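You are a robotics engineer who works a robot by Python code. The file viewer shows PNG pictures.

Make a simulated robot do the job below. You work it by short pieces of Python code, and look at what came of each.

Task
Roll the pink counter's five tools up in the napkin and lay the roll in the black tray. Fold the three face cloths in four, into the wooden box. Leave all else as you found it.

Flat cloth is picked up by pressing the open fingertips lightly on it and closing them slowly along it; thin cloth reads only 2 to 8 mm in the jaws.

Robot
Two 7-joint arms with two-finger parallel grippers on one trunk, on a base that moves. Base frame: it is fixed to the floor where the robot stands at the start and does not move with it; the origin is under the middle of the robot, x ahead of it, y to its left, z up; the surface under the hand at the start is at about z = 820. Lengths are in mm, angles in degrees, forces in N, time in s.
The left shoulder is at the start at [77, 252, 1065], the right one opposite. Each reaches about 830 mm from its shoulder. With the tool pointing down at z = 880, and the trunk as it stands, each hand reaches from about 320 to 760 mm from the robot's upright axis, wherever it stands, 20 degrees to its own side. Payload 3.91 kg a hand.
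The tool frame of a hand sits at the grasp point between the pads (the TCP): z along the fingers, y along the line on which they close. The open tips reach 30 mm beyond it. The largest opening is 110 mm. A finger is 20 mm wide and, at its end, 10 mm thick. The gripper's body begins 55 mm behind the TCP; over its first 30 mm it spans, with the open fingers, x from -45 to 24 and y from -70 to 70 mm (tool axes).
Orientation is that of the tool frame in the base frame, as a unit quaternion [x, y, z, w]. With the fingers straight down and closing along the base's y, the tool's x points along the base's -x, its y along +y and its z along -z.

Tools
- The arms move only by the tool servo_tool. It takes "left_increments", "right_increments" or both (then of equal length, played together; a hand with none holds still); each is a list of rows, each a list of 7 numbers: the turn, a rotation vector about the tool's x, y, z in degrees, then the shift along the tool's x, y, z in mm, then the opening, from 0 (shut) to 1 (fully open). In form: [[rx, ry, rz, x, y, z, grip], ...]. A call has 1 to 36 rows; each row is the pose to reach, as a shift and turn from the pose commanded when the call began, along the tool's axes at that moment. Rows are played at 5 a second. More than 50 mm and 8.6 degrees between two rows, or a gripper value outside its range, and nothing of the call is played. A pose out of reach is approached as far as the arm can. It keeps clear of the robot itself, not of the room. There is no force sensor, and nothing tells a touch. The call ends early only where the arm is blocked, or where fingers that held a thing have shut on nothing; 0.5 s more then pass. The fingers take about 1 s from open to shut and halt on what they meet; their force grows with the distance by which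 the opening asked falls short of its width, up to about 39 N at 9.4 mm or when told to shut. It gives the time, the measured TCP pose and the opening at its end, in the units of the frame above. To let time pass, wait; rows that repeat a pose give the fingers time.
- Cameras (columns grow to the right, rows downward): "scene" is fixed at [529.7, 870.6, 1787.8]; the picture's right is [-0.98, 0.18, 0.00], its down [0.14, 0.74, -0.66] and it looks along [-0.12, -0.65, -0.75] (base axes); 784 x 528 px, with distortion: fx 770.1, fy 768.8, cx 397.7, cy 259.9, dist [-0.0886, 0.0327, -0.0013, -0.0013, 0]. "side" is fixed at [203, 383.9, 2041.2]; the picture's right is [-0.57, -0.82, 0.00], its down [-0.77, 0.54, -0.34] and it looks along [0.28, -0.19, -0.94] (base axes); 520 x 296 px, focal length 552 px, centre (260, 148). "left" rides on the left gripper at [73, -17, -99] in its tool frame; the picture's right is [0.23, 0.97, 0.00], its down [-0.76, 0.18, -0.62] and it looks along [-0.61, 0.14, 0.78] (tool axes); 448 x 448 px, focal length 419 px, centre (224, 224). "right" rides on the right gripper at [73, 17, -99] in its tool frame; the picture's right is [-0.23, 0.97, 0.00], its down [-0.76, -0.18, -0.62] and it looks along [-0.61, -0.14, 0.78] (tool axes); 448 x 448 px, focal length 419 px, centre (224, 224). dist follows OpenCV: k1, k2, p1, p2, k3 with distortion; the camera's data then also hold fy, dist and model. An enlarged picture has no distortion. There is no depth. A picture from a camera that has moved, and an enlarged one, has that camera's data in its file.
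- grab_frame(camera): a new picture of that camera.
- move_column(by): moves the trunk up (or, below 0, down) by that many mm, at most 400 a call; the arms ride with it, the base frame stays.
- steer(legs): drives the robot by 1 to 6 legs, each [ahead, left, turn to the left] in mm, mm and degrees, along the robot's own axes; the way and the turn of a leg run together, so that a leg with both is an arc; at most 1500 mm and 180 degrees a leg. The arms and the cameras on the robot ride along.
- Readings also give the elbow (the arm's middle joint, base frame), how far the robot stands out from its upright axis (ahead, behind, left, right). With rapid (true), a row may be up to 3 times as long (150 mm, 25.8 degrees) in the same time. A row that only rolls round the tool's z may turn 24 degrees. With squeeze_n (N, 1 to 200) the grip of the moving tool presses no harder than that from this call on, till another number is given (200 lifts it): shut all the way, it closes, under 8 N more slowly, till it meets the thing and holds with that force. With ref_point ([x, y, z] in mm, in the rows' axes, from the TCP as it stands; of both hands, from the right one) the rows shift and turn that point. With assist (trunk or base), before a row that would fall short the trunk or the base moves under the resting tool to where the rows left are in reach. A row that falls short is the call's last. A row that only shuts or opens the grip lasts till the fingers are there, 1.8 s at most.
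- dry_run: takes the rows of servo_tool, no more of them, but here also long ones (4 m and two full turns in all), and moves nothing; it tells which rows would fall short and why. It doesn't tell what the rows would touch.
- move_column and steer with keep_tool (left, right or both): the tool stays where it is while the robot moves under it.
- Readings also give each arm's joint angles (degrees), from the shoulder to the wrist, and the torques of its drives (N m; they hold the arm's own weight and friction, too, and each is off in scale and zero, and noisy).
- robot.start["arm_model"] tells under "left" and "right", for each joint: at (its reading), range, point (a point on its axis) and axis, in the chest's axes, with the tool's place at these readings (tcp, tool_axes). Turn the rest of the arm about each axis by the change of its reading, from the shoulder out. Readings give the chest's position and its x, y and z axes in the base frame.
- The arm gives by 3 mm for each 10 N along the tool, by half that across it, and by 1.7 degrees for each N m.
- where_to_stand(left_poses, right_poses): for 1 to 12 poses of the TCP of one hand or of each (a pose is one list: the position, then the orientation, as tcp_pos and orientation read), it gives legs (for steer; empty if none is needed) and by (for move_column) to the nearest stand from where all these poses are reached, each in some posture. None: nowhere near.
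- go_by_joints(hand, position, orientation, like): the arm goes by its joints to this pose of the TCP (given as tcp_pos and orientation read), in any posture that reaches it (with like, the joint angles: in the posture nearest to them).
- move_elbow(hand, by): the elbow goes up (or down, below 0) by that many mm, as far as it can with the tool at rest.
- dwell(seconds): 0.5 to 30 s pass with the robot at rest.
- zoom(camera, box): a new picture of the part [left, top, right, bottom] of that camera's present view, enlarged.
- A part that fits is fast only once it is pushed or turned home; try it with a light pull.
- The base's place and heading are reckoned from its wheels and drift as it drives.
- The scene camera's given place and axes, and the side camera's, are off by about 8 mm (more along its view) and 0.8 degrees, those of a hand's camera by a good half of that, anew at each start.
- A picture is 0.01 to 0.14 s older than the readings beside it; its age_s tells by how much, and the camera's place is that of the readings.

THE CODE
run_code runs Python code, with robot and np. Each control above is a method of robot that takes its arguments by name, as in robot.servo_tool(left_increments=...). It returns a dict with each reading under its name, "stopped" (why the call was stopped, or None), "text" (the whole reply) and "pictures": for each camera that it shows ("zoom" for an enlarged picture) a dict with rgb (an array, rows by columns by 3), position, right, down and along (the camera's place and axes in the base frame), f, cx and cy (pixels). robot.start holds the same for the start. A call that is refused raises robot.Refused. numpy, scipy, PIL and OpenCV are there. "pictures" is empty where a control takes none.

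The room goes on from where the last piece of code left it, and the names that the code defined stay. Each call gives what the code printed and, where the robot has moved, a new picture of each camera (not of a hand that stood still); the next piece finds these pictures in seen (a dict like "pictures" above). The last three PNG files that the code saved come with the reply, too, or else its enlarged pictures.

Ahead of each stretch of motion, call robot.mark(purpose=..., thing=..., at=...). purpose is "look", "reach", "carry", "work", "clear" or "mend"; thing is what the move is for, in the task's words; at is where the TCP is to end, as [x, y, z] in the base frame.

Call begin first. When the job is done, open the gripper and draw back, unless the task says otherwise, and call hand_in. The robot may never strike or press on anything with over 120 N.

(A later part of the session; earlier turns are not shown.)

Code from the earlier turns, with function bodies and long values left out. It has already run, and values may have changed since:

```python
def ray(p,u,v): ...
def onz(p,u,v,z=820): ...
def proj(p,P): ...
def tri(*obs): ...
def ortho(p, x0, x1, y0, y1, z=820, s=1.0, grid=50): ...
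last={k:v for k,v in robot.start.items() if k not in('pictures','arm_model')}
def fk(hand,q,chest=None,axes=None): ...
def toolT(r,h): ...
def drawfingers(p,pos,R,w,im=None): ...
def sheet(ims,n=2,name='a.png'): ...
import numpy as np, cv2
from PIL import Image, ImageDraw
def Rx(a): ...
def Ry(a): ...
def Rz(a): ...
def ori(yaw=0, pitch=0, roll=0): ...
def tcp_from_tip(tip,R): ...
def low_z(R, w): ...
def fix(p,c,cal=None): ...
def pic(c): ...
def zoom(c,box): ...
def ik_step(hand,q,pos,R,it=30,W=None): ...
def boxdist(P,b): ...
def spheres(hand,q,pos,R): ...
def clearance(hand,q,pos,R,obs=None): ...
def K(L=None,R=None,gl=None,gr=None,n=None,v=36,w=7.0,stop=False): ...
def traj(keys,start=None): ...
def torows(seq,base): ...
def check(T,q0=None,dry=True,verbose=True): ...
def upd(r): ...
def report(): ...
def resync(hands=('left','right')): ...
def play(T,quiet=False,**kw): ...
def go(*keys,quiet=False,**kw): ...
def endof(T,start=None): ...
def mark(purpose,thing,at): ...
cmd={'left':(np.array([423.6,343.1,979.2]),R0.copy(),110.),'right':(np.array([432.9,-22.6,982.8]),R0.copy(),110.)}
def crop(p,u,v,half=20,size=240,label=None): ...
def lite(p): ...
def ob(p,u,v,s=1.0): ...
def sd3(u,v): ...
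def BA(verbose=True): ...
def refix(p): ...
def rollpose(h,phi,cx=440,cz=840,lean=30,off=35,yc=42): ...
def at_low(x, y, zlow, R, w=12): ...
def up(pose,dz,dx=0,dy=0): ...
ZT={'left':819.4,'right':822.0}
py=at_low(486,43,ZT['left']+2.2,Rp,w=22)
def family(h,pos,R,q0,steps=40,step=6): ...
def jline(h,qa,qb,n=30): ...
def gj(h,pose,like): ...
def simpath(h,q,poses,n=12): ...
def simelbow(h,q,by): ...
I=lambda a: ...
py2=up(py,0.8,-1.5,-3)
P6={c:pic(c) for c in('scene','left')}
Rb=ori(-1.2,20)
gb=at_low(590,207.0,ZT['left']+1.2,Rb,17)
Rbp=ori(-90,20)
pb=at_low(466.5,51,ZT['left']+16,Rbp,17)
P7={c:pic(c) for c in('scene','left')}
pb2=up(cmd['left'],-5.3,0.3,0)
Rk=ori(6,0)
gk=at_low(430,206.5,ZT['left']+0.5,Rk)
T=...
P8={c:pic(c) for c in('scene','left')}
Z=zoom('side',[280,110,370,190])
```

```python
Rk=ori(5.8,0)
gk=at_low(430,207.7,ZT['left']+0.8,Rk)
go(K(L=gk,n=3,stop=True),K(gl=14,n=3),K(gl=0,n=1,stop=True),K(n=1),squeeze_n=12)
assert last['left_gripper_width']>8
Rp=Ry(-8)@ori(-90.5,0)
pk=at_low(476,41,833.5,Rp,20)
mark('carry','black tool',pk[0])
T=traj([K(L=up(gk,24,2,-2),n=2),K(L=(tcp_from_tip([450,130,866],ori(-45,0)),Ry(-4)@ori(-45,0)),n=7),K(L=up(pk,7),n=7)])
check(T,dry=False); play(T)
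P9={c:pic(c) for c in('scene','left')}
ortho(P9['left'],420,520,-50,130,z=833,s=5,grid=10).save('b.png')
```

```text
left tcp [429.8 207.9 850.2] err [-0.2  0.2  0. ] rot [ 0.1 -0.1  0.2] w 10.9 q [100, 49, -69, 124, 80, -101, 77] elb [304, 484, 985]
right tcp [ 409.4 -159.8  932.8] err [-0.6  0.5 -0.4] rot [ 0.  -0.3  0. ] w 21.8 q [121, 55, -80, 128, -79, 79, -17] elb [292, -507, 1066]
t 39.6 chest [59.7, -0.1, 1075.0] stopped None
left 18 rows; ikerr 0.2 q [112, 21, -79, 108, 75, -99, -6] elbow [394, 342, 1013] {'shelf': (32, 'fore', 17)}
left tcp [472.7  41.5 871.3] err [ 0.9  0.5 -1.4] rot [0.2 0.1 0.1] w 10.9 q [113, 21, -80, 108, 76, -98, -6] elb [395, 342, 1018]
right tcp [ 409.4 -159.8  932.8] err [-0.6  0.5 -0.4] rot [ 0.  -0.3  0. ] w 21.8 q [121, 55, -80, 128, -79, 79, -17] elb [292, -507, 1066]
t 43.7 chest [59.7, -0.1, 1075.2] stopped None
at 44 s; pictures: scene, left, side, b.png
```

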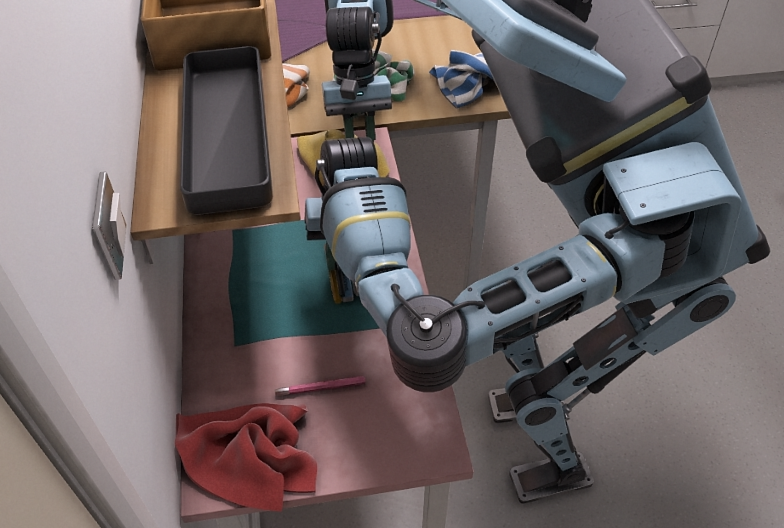

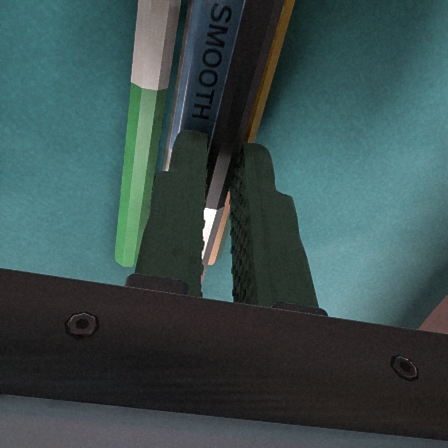

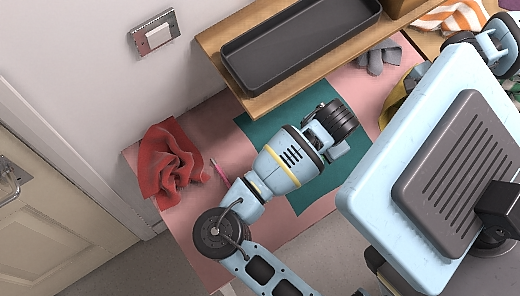

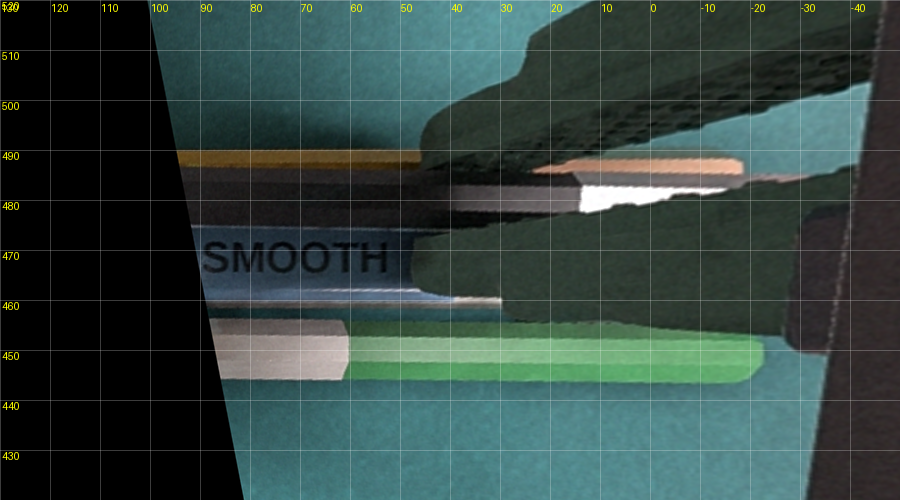

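```python
pk2=up(cmd['left'],-5.8,-0.8,0)
go(K(L=pk2,n=2,stop=True),K(gl=18,n=1,stop=True),K(n=1),quiet=True)
Rk=ori(-0.7,0)
gp=at_low(529,254.5,ZT['left']+0.8,Rk)
mark('reach','pink tool',gp[0])
T=traj([K(L=up(pk2,18,-5,6),n=2),K(L=(tcp_from_tip([470,175,858],ori(-45,3)),ori(-45,3)),gl=28,n=7),K(L=up(gp,18,-6,-1),n=7)])
check(T,dry=False); play(T)
P10={c:pic(c) for c in('scene','left')}
ortho(P10['left'],470,620,200,320,z=825,s=4,grid=10).save('b.png')
Z=zoom('scene',[300,220,390,320])
Image.fromarray(Z['rgb']).save('a.png')
```

```text
left 17 rows; ikerr 0.2 q [108, 48, -72, 103, 82, -99, 52] elbow [317, 479, 1013] {'shelf': (8, 'wrist', 12)}
left tcp [522.6 254.4 867.2] err [-0.4  0.9 -1. ] rot [-0.1  0.1  0.2] w 28.6 q [107, 48, -72, 103, 82, -99, 52] elb [316, 479, 1012]
right tcp [ 409.4 -159.8  932.8] err [-0.6  0.5 -0.4] rot [ 0.  -0.3  0. ] w 21.8 q [121, 55, -80, 128, -79, 79, -17] elb [292, -507, 1066]
t 48.6 chest [59.6, -0.0, 1075.5] stopped None
at 49 s; pictures: scene, left, side, b.png, a.png
```

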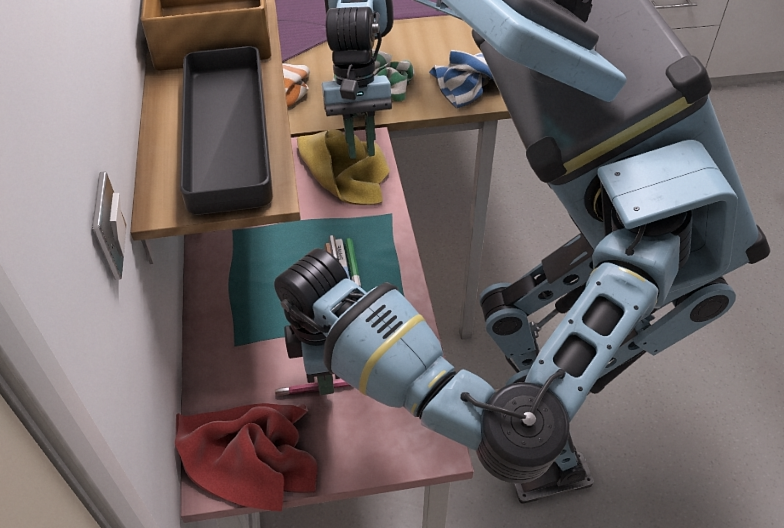

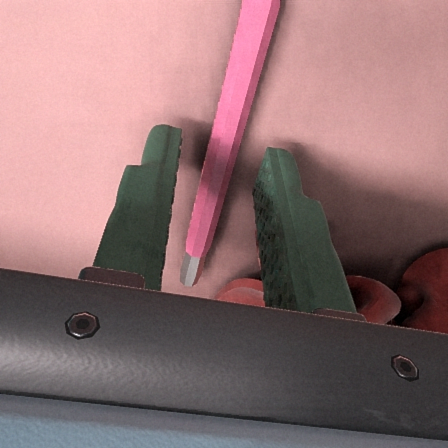

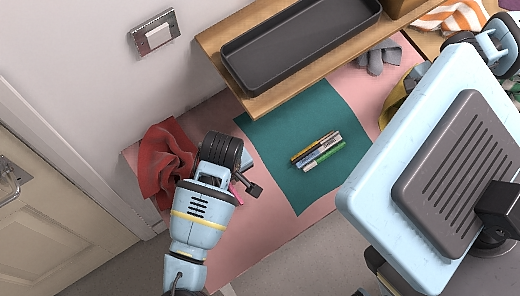

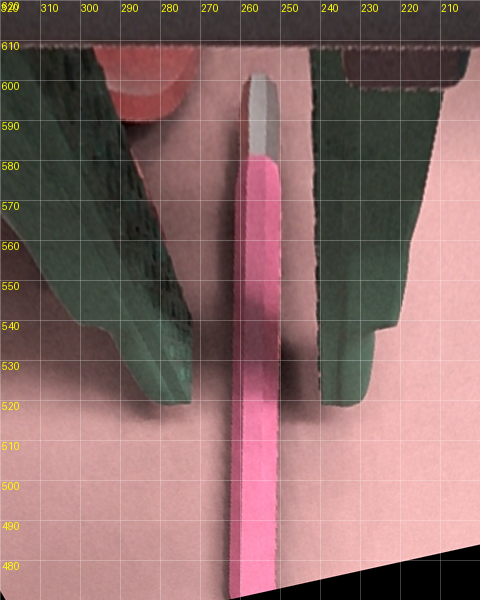

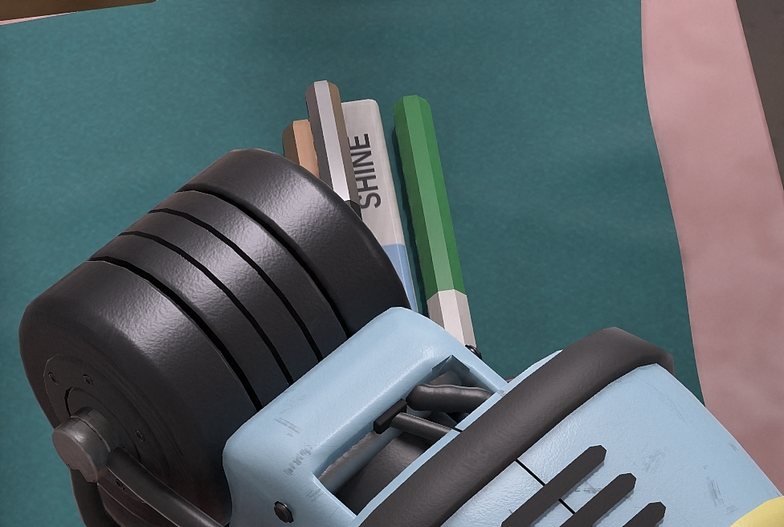

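```python
Rk=ori(-1.0,0)
gp=at_low(532,255.3,ZT['left']+1.0,Rk)
go(K(L=gp,n=3,stop=True),K(gl=14,n=3),K(gl=0,n=1,stop=True),K(n=1),squeeze_n=12)
assert last['left_gripper_width']>8
Rp=Ry(-6)@ori(-90.3,0)
pp=at_low(454,41,834,Rp,17)
mark('carry','pink tool',pp[0])
T=traj([K(L=up(gp,17,-18,0),n=2),K(L=(tcp_from_tip([455,165,858],ori(-42,0)),Ry(-3)@ori(-42,0)),n=6),K(L=up(pp,14,-4,8),n=7),K(L=up(pp,6),n=2)])
check(T,dry=False); play(T)
P11={c:pic(c) for c in('scene','left')}
ortho(P11['left'],420,520,-50,130,z=836,s=5,grid=10).save('b.png')
```

```text
left tcp [532.4 255.7 850.3] err [ 0.4  0.4 -0.1] rot [0.  0.1 0.4] w 11.2 q [106, 47, -72, 100, 80, -98, 50] elb [318, 475, 1005]
right tcp [ 409.4 -159.8  932.8] err [-0.6  0.5 -0.4] rot [ 0.  -0.3  0. ] w 21.8 q [121, 55, -80, 128, -79, 79, -17] elb [292, -507, 1066]
t 51.4 chest [59.7, -0.1, 1075.5] stopped None
left 19 rows; ikerr 0.2 q [112, 21, -80, 111, 78, -99, -3] elbow [394, 344, 1016] {'shelf': (16, 'wrist', 5)}
left tcp [451.8  40.8 870.3] err [ 0.9 -0.2 -1.3] rot [0.1 0.2 0.1] w 11.2 q [113, 21, -81, 111, 78, -98, -3] elb [394, 344, 1017]
right tcp [ 409.4 -159.9  932.7] err [-0.6  0.4 -0.5] rot [ 0.  -0.3  0. ] w 21.8 q [121, 55, -80, 128, -79, 79, -17] elb [292, -507, 1066]
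t 55.6 chest [59.7, -0.1, 1075.5] stopped None
at 56 s; pictures: scene, left, side, b.png
```

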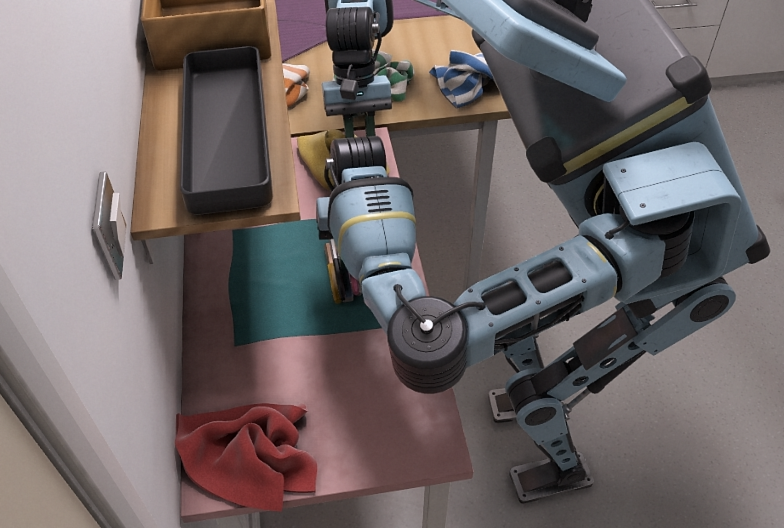

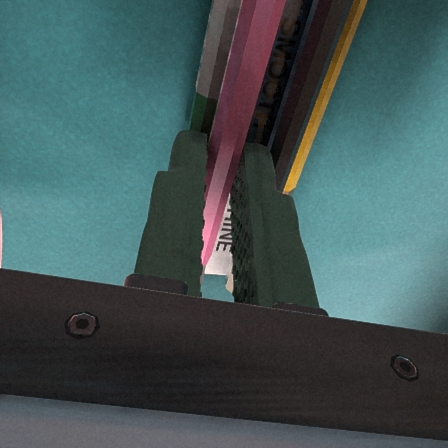

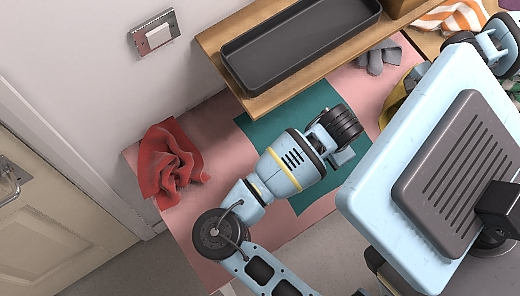

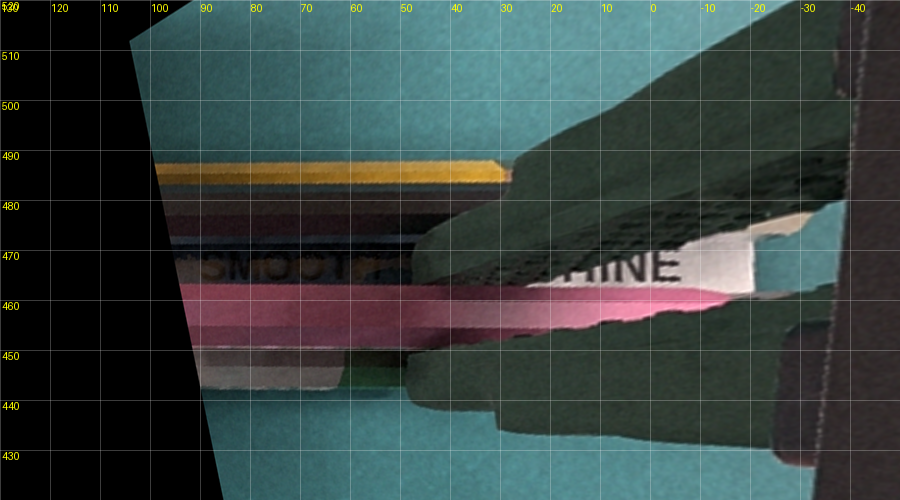

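```python
pp2=up(cmd['left'],-5.0,0,0)
go(K(L=pp2,n=2,stop=True),K(gl=16.5,n=1,stop=True),K(n=1),quiet=True)
RV=ori(-90,0)
fl=at_low(399,131,836,RV); fr=at_low(396,-41,838,RV)
mark('reach','napkin edge',fl[0])
T=traj([K(L=up(pp2,20,-4,3),n=2),K(L=up(fl,22,12,-18),R=up(fr,28,3,-30),gl=30,gr=30,n=4),K(L=fl,R=fr,n=3)])
check(T); play(T)
P12={c:pic(c) for c in('scene','left','right')}
ortho(P12['left'],330,520,-40,200,z=821,s=3.5,grid=10).save('a.png')
ortho(P12['right'],330,520,-160,40,z=823,s=3.5,grid=10).save('b.png')
```

```text
left 9 rows; ikerr 0.2 q [110, 38, -78, 126, 84, -99, -3] elbow [352, 433, 1011] {'shelf': (40, 'fore', 1)}
right 9 rows; ikerr 0.1 q [123, 22, -92, 118, -90, 88, 6] elbow [396, -350, 1067] {'shelf': (56, 'fore', 6)}
dry: every row is in reach
left tcp [398.9 131.5 865.3] err [-0.1  0.5 -0.7] rot [0.1 0.1 0.2] w 29.9 q [110, 38, -78, 126, 84, -99, -3] elb [352, 433, 1009]
right tcp [395.3 -39.8 867.8] err [-0.7  1.2 -0.2] rot [ 0.2 -0.2 -0.2] w 30.6 q [123, 22, -92, 118, -90, 88, 6] elb [396, -349, 1067]
t 59.3 chest [59.8, -0.1, 1074.6] stopped None
at 59 s; pictures: scene, right, left, side, a.png, b.png
```

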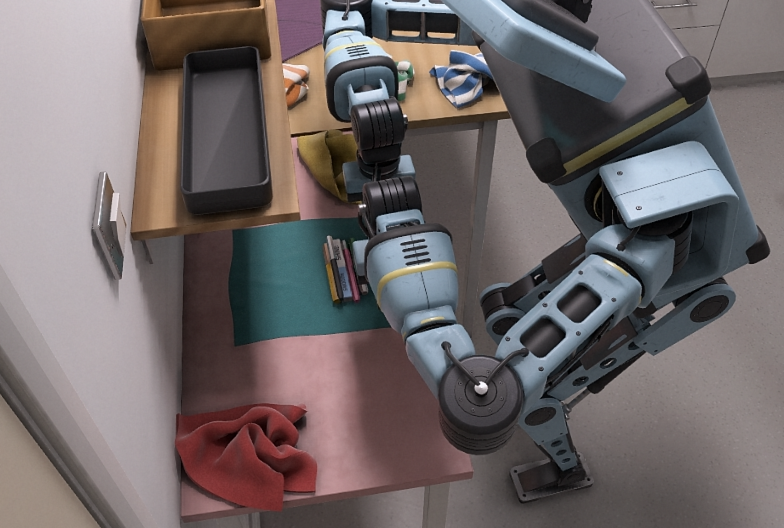

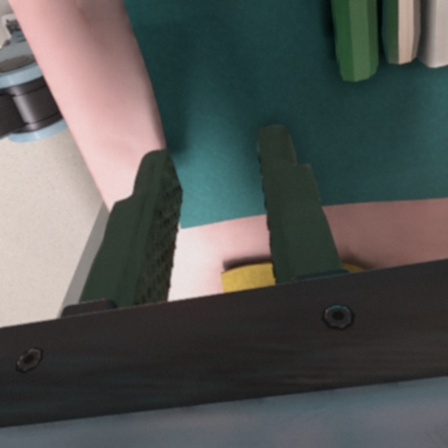

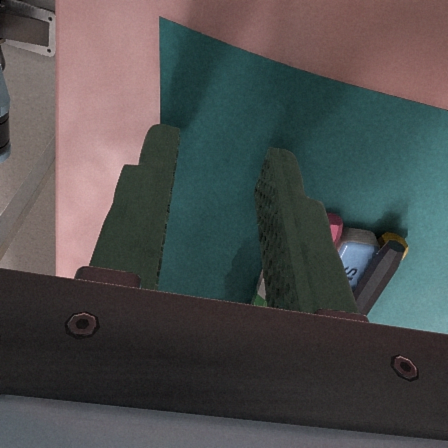

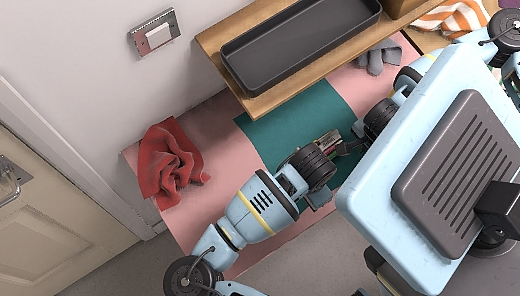

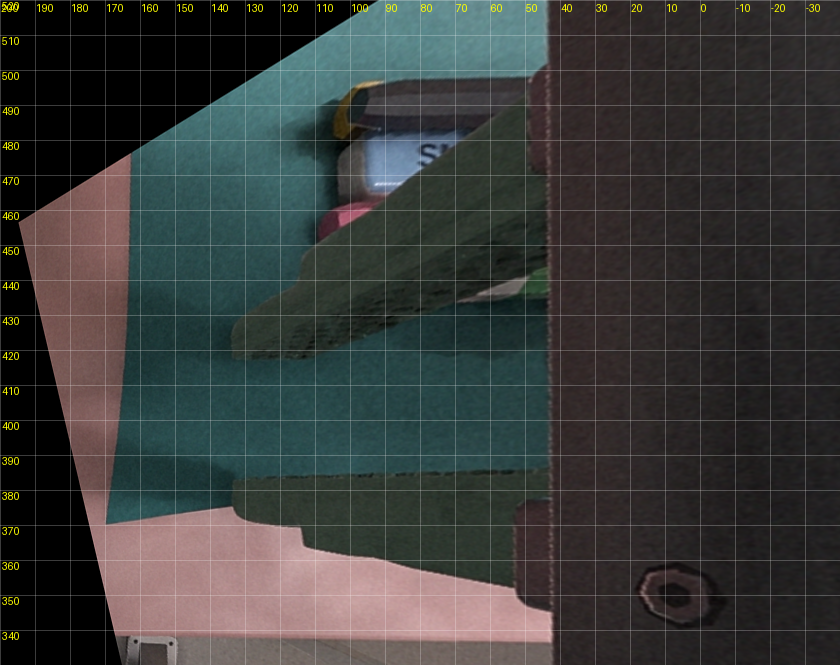

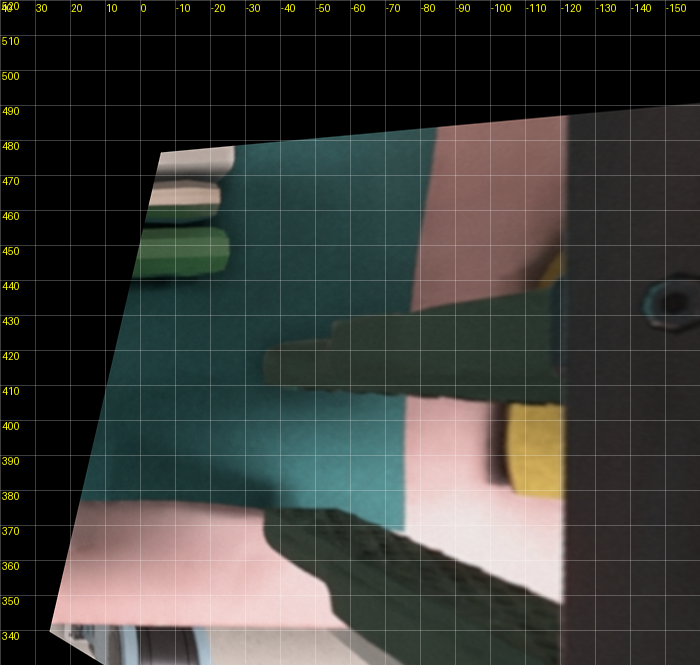

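```python
Z=zoom('scene',[300,225,390,315]); Image.fromarray(Z['rgb']).save('a.png')
ortho(Z,410,520,-50,130,z=830,s=5,grid=10).save('b.png')
```

```text
at 59 s; pictures: a.png, b.png
```

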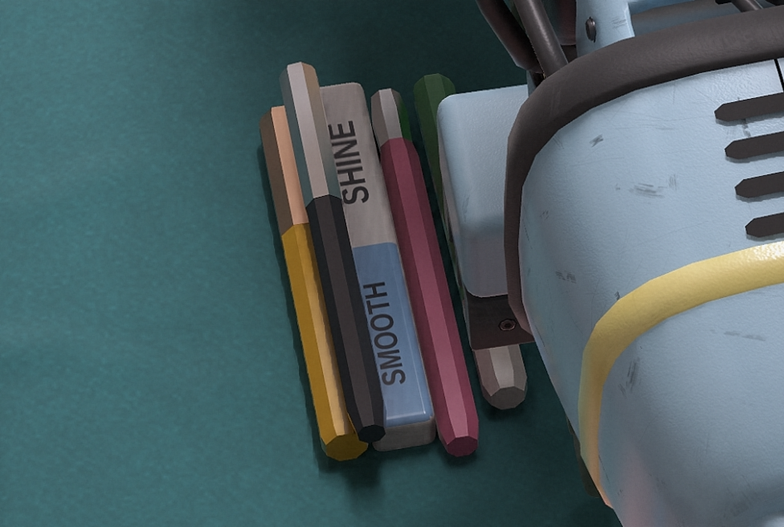

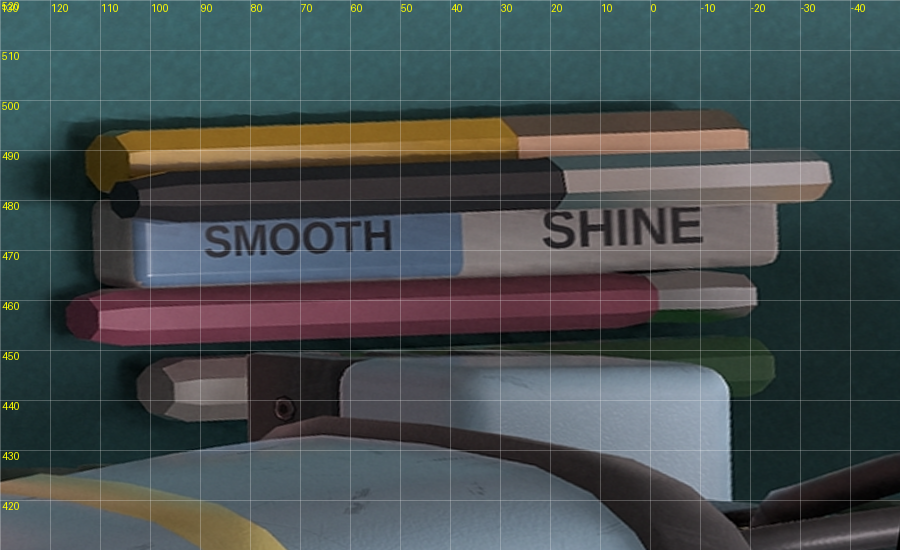

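```python
def wrench(h,ra,rb):
    q=np.array(rb[h+'_joint angles']); tcp,Tt,pts,axs=fk(h,q)
    J=np.cross(axs,tcp-pts).T/1000
    dt=np.array(rb[h+'_joint torques'])-np.array(ra[h+'_joint torques'])
    return -np.linalg.lstsq(J.T,dt,rcond=None)[0]
ra=dict(last)
fl=at_low(396,131,818.5,RV); fr=at_low(394.5,-42,820.8,RV)
go(K(L=up(fl,4),R=up(fr,4),n=2),K(L=fl,R=fr,n=2))
for h in('left','right'): print(h,wrench(h,ra,last),np.array(last[h+'_joint torques'])-ra[h+'_joint torques'])
sheet([Image.fromarray(zoom(h,[120,70,340,290])['rgb']) for h in('left','right')],2,'a.png')
```

```text
left tcp [396.3 130.7 851.2] err [ 0.3 -0.3  2.7] rot [-0.2 -0.   0.2] w 29.9 q [108, 38, -79, 126, 82, -98, -3] elb [350, 434, 1000]
right tcp [394.  -41.4 853.5] err [-0.5  0.6  2.7] rot [ 0.2 -0.3 -0.2] w 29.9 q [121, 22, -93, 118, -92, 87, 6] elb [396, -350, 1058]
t 60.8 chest [58.8, 0.0, 1074.8] stopped None
left [ 0.2 -1.8  5.5] [-2.   0.9 -1.5 -0.3  0.1 -0.2 -0. ]
right [-0.3 -1.4  8. ] [-2.2 -0.7 -2.5 -0.1 -0.2 -0.   0. ]
at 61 s; pictures: scene, right, left, side, a.png
```

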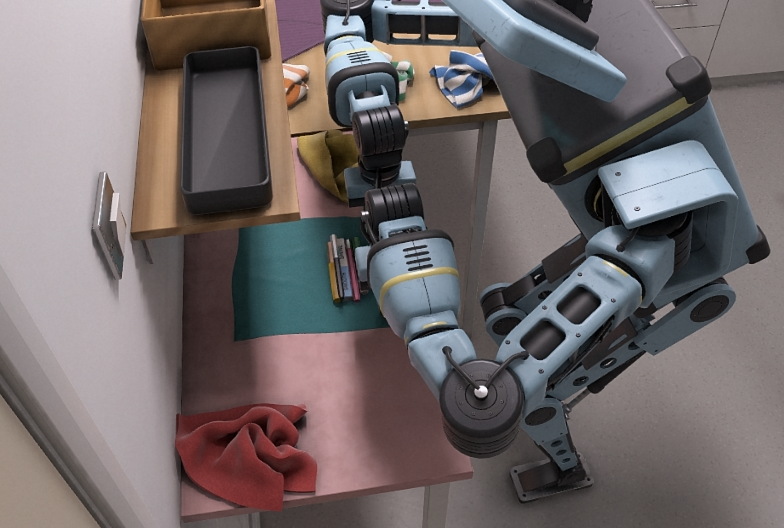

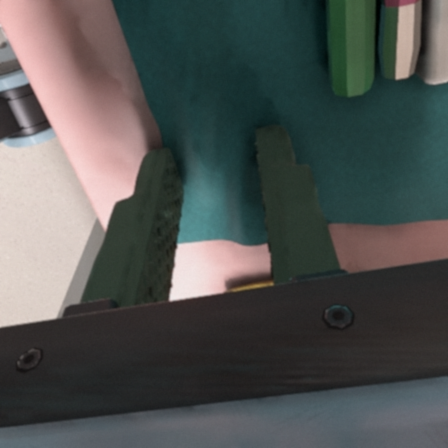

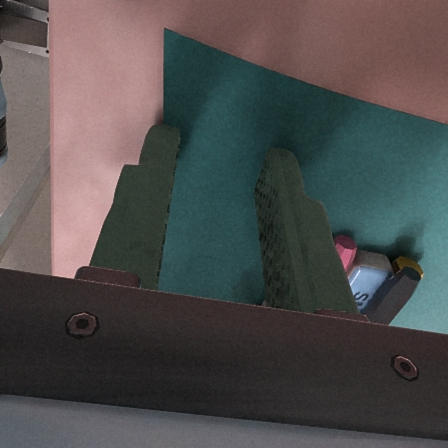

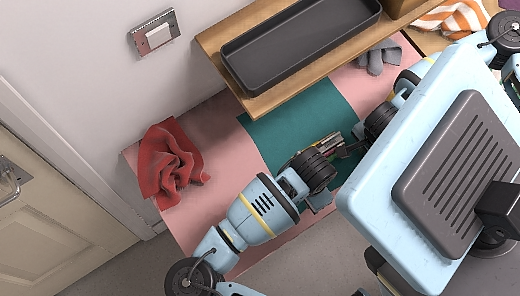

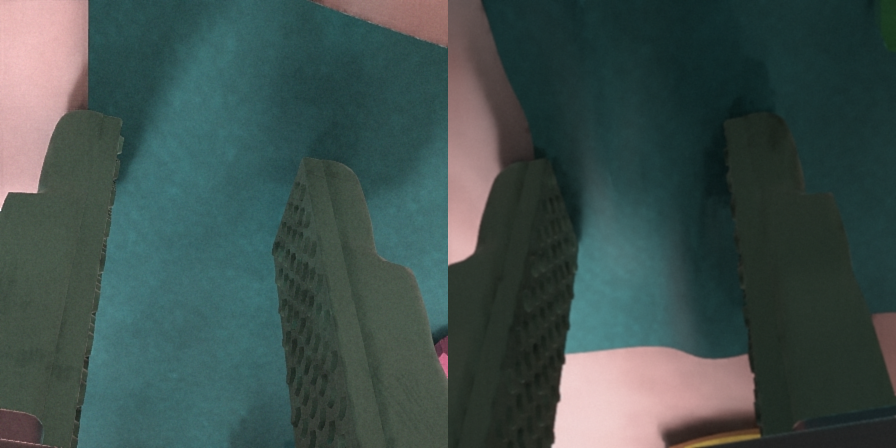

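```python
ZT={'left':820.2,'right':822.5}
go(K(L=up(fl,0.8,4),R=up(fr,0.8,4),gl=0,gr=0,n=8,stop=True),K(n=2),squeeze_n=25)
sheet([Image.fromarray(zoom(h,[120,50,340,270])['rgb']) for h in('left','right')],2,'a.png')
```

```text
left tcp [399.9 130.9 851.1] err [-0.1 -0.1  1.8] rot [-0.2 -0.   0.1] w 1.7 q [108, 38, -79, 126, 82, -98, -4] elb [350, 433, 1000]
right tcp [398.3 -40.9 853.6] err [-0.2  1.1  2. ] rot [-0.2 -0.3 -0.3] w 2.0 q [121, 22, -93, 117, -92, 88, 6] elb [396, -349, 1058]
t 64.7 chest [58.9, -0.1, 1074.8] stopped None
at 65 s; pictures: scene, right, left, side, a.png
```

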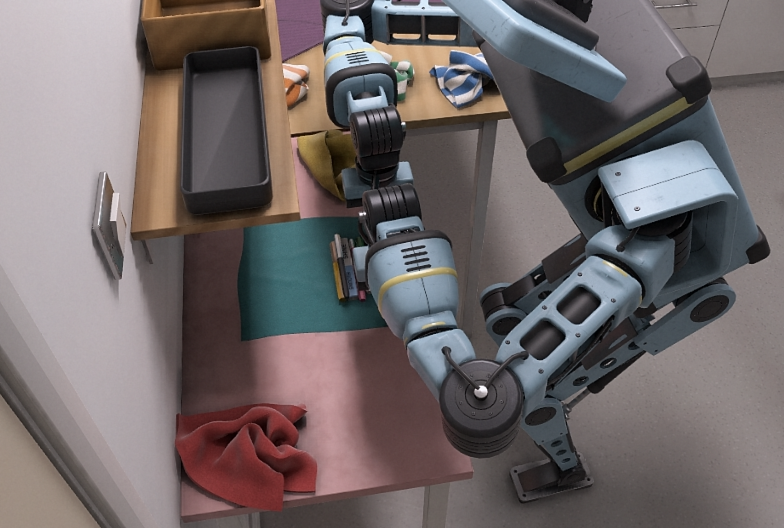

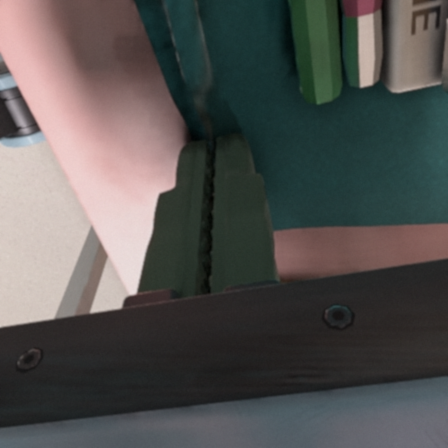

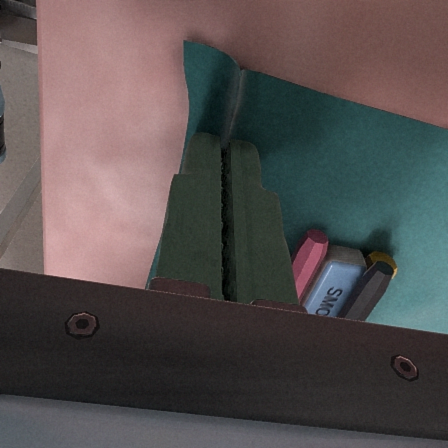

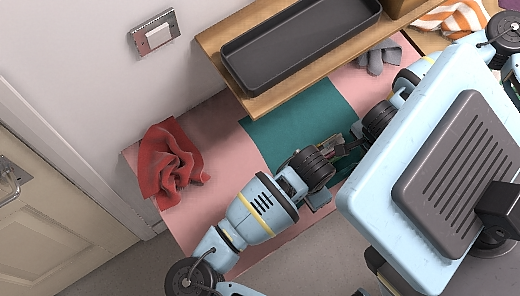

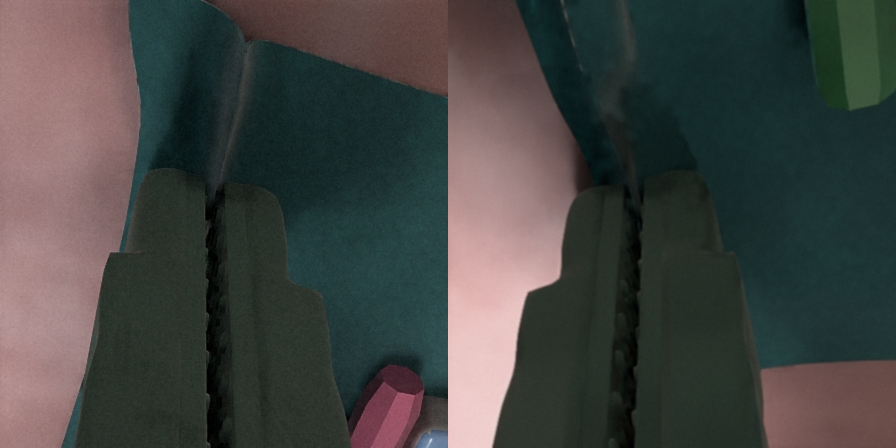

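```python
P13={c:pic(c) for c in('scene','left','right')}
print('green end R',onz(P13['right'],318,92,828),'pink L',onz(P13['left'],315,238,826),'yellow L',onz(P13['left'],382,262,828))
def tip(h): return cmd[h][0]+30*cmd[h][1][:,2]
def tp(x,y,z,R): return (tcp_from_tip([x,y,z],R),R)
print(tip('left'),tip('right'))
mark('work','napkin',[430,131,885])
T=traj([K(L=tp(404,131,834,RV),R=tp(402,-42,836,RV),n=3),K(L=tp(418,131,851,RV),R=tp(419,-42,853,RV),n=3),K(L=tp(430,131,862,RV),R=tp(432,-42,864,RV),n=3)])
check(T,dry=False); play(T)
Z=zoom('scene',[290,215,410,345]); Image.fromarray(Z['rgb']).save('a.png')
```

```text
green end R [434.2 -19.7 828. ] pink L [443.7 107.9 826. ] yellow L [474.  103.4 828. ]
[400.  131.  819.3] [398.5 -42.  821.6]
left 9 rows; ikerr 0.1 q [113, 36, -76, 120, 88, -101, -8] elbow [358, 426, 1025] {'shelf': (45, 'wrist', 8)}
right 9 rows; ikerr 0.1 q [125, 22, -90, 111, -87, 90, -1] elbow [395, -348, 1080] {'shelf': (33, 'fore', 8), 'box': (55, 'fore', 8)}
left tcp [430.7 130.8 891.1] err [ 0.7 -0.2 -0.9] rot [-0.   0.2  0.2] w 1.7 q [112, 36, -75, 120, 87, -102, -8] elb [359, 425, 1021]
right tcp [432.  -41.7 893.9] err [ 0.   0.3 -0.1] rot [-0.2 -0.3 -0.4] w 2.0 q [125, 22, -89, 111, -88, 91, 0] elb [396, -348, 1079]
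t 67.0 chest [59.8, 0.0, 1074.6] stopped None
at 67 s; pictures: scene, right, left, side, a.png
```

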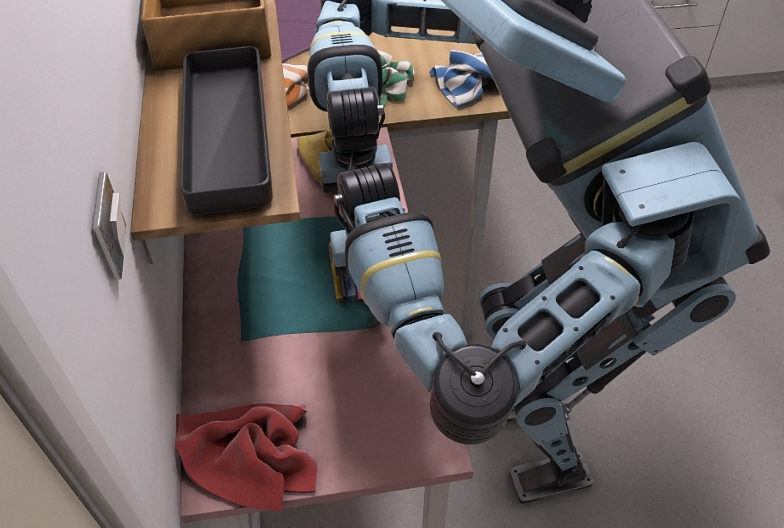

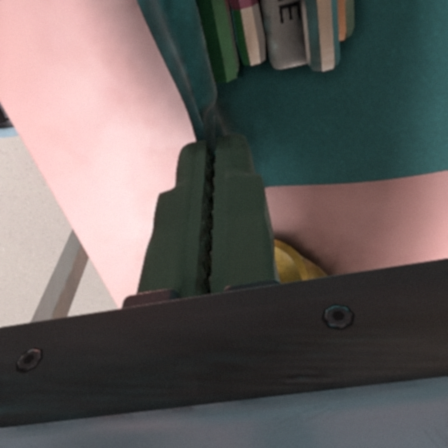

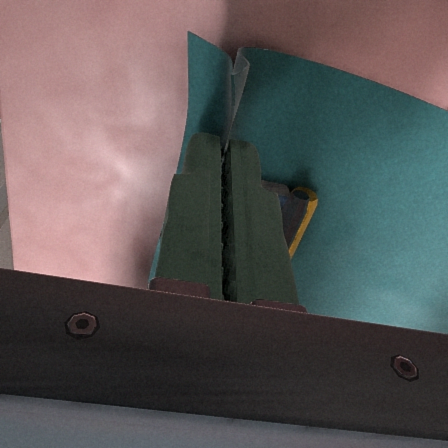

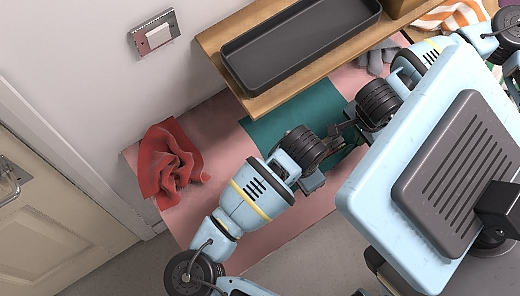

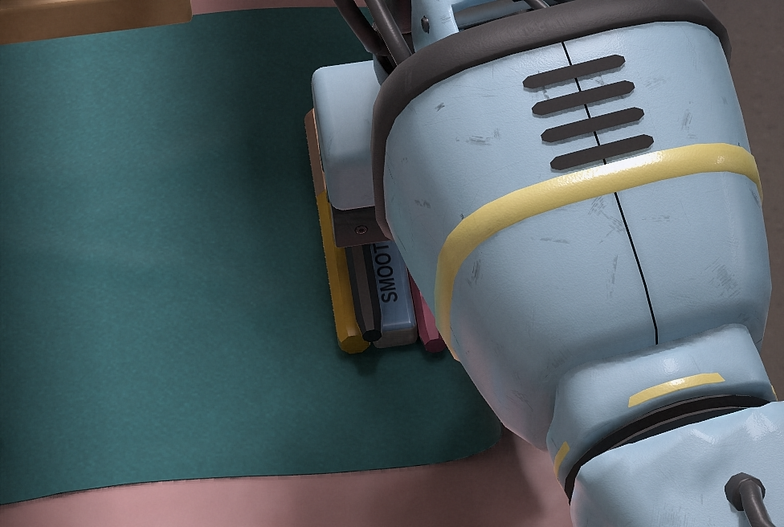

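```python
def RL(phi,lean): return Ry(phi)@ori(-90,lean)
def RR(phi,lean): return Ry(phi)@ori(-90,-lean)
T=traj([K(L=tp(436,131,875,RL(-3,2)),R=tp(438,-42,876,RR(-3,2)),n=3),K(L=tp(448,131,881,RL(-6,5)),R=tp(450,-42,881,RR(-6,5)),n=3),K(L=tp(464,131,874,RL(-8,8)),R=tp(466,-42,875,RR(-8,8)),n=3)])
check(T,dry=False); play(T)
Z=zoom('scene',[290,215,410,345]); Image.fromarray(Z['rgb']).save('a.png')
Z=zoom('side',[270,100,390,200]); Image.fromarray(Z['rgb']).save('b.png')
```

```text
left 9 rows; ikerr 0.2 q [111, 41, -72, 121, 82, -94, -13] elbow [343, 448, 1020] {'shelf': (41, 'wrist', 8)}
right 9 rows; ikerr 0.1 q [124, 27, -87, 113, -94, 84, -4] elbow [386, -377, 1076] {'shelf': (33, 'fore', 8), 'box': (55, 'fore', 8)}
left tcp [459.9 135.6 902. ] err [ 0.   0.4 -1.4] rot [-0.1  0.3  0.3] w 1.7 q [111, 41, -73, 120, 82, -93, -13] elb [342, 449, 1024]
right tcp [461.5 -45.3 903.5] err [-0.4  0.9 -0.9] rot [ 0.2 -0.2 -0.3] w 2.0 q [124, 27, -88, 114, -95, 83, -4] elb [386, -377, 1079]
t 69.2 chest [59.0, 0.1, 1078.3] stopped None
at 69 s; pictures: scene, right, left, side, a.png, b.png
```

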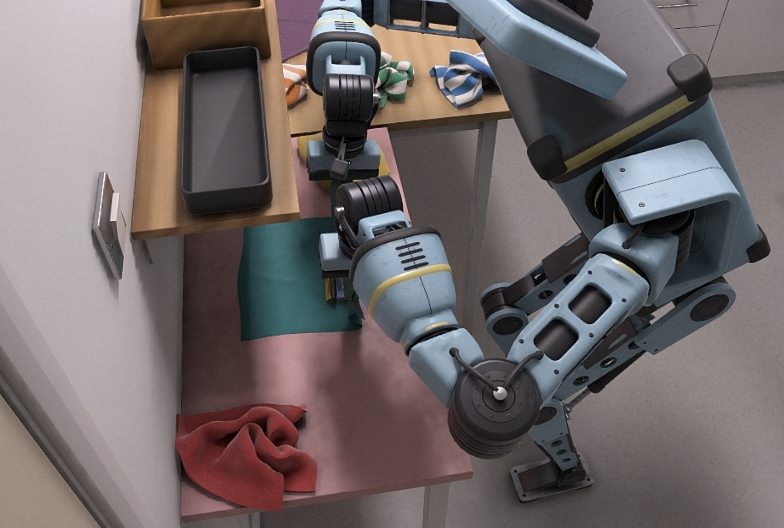

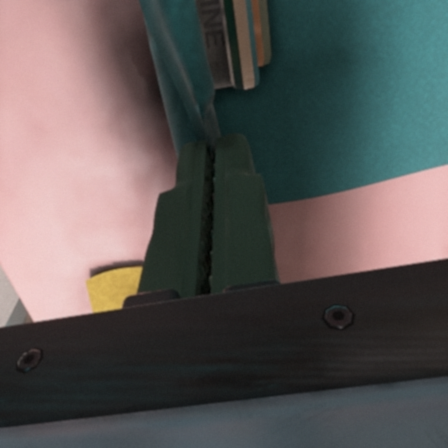

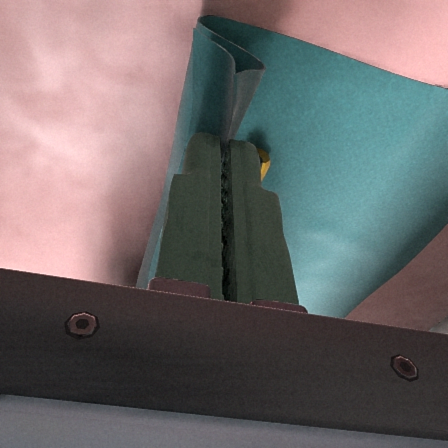

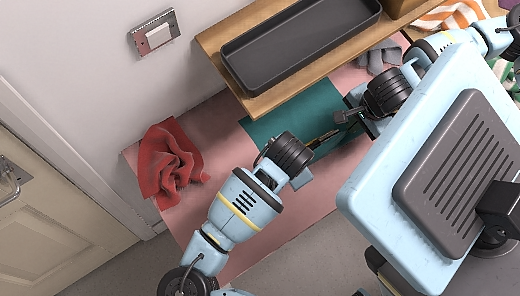

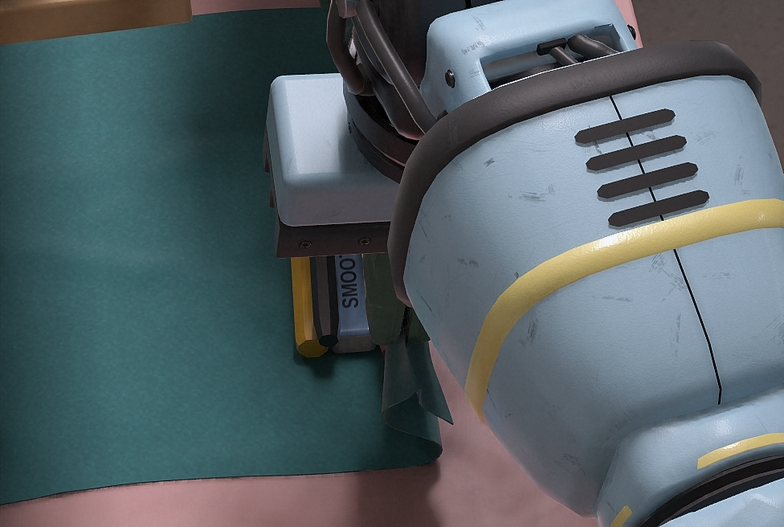

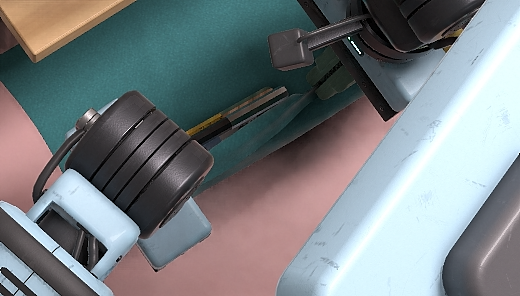

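```python
T=traj([K(L=tp(481,131,861,RL(-8,12)),R=tp(483,-42,863,RR(-8,12)),n=3),K(L=tp(496,131,845,RL(-8,15)),R=tp(498,-42,847,RR(-8,15)),n=3)])
check(T,dry=False); play(T)
Z=zoom('scene',[290,215,410,345]); Image.fromarray(Z['rgb']).save('a.png')
Z=zoom('side',[270,100,390,200]); Image.fromarray(Z['rgb']).save('b.png')
```

```text
left 6 rows; ikerr 0.1 q [106, 43, -72, 115, 80, -84, -22] elbow [330, 460, 1003] {'shelf': (16, 'wrist', 5)}
right 6 rows; ikerr 0.1 q [119, 30, -88, 109, -97, 75, -12] elbow [378, -394, 1051] {'shelf': (13, 'wrist', 5), 'box': (43, 'fore', 5)}
left tcp [492.3 138.9 873.2] err [ 0.3  0.1 -0.5] rot [0.2 0.2 0.1] w 1.7 q [105, 43, -72, 114, 80, -84, -22] elb [331, 458, 1002]
right tcp [493.7 -49.  875.5] err [-0.3  0.8 -0.2] rot [-0.1 -0.2 -0.2] w 2.0 q [118, 30, -88, 109, -98, 75, -12] elb [378, -393, 1050]
t 71.0 chest [58.9, 0.0, 1078.3] stopped None
at 71 s; pictures: scene, right, left, side, a.png, b.png
```

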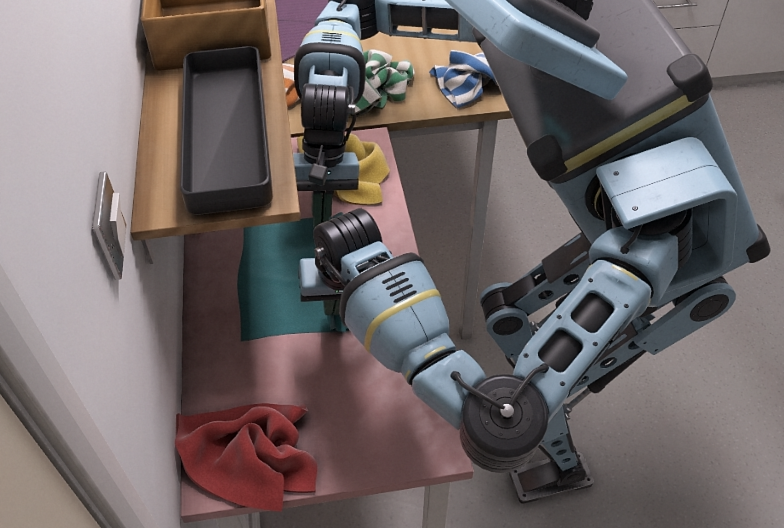

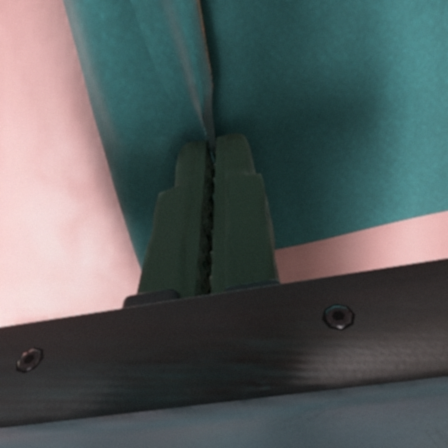

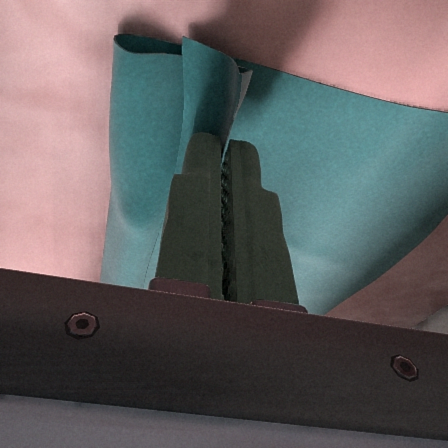

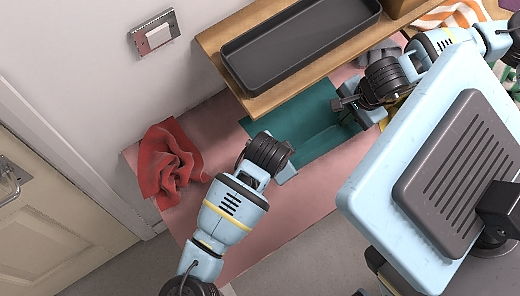

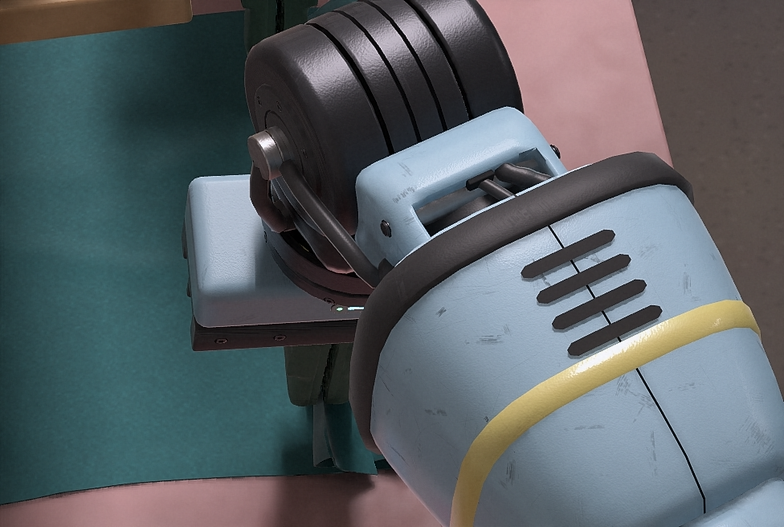

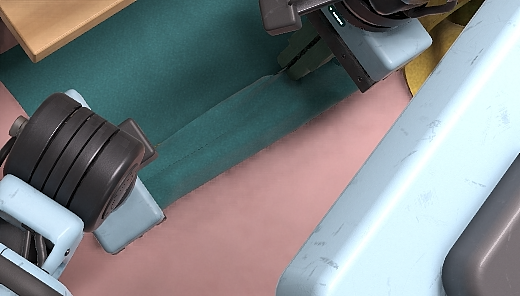

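```python
mark('reach','napkin roll',[470,10,880])
T=traj([K(gr=26,n=2),K(R=tp(492,-38,866,RR(-14,20)),gr=60,n=3),K(R=tp(476,-5,866,RR(-22,25)),gr=76,n=3)])
check(T,dry=False); play(T)
Z=zoom('side',[270,100,390,200]); ortho(Z,410,580,-100,180,z=838,s=3.5,grid=10).save('b.png')
Z=zoom('left',[70,0,330,260]); Image.fromarray(Z['rgb']).save('a.png')
```

```text
right 8 rows; ikerr 0.1 q [116, 32, -87, 123, -116, 67, -1] elbow [372, -405, 1040] {'shelf': (13, 'wrist', 1), 'box': (43, 'fore', 1)}
left tcp [492.4 138.9 872.4] err [ 0.4  0.1 -1.3] rot [0.5 0.3 0.1] w 1.7 q [106, 43, -72, 115, 80, -85, -22] elb [332, 458, 999]
right tcp [466.4 -17.6 890.2] err [ 0.6  0.1 -1. ] rot [-0.1 -0.1 -0.2] w 76.5 q [117, 32, -88, 123, -115, 67, 0] elb [373, -405, 1040]
t 73.5 chest [59.7, -0.0, 1074.4] stopped None
at 73 s; pictures: scene, right, side, b.png, a.png
```

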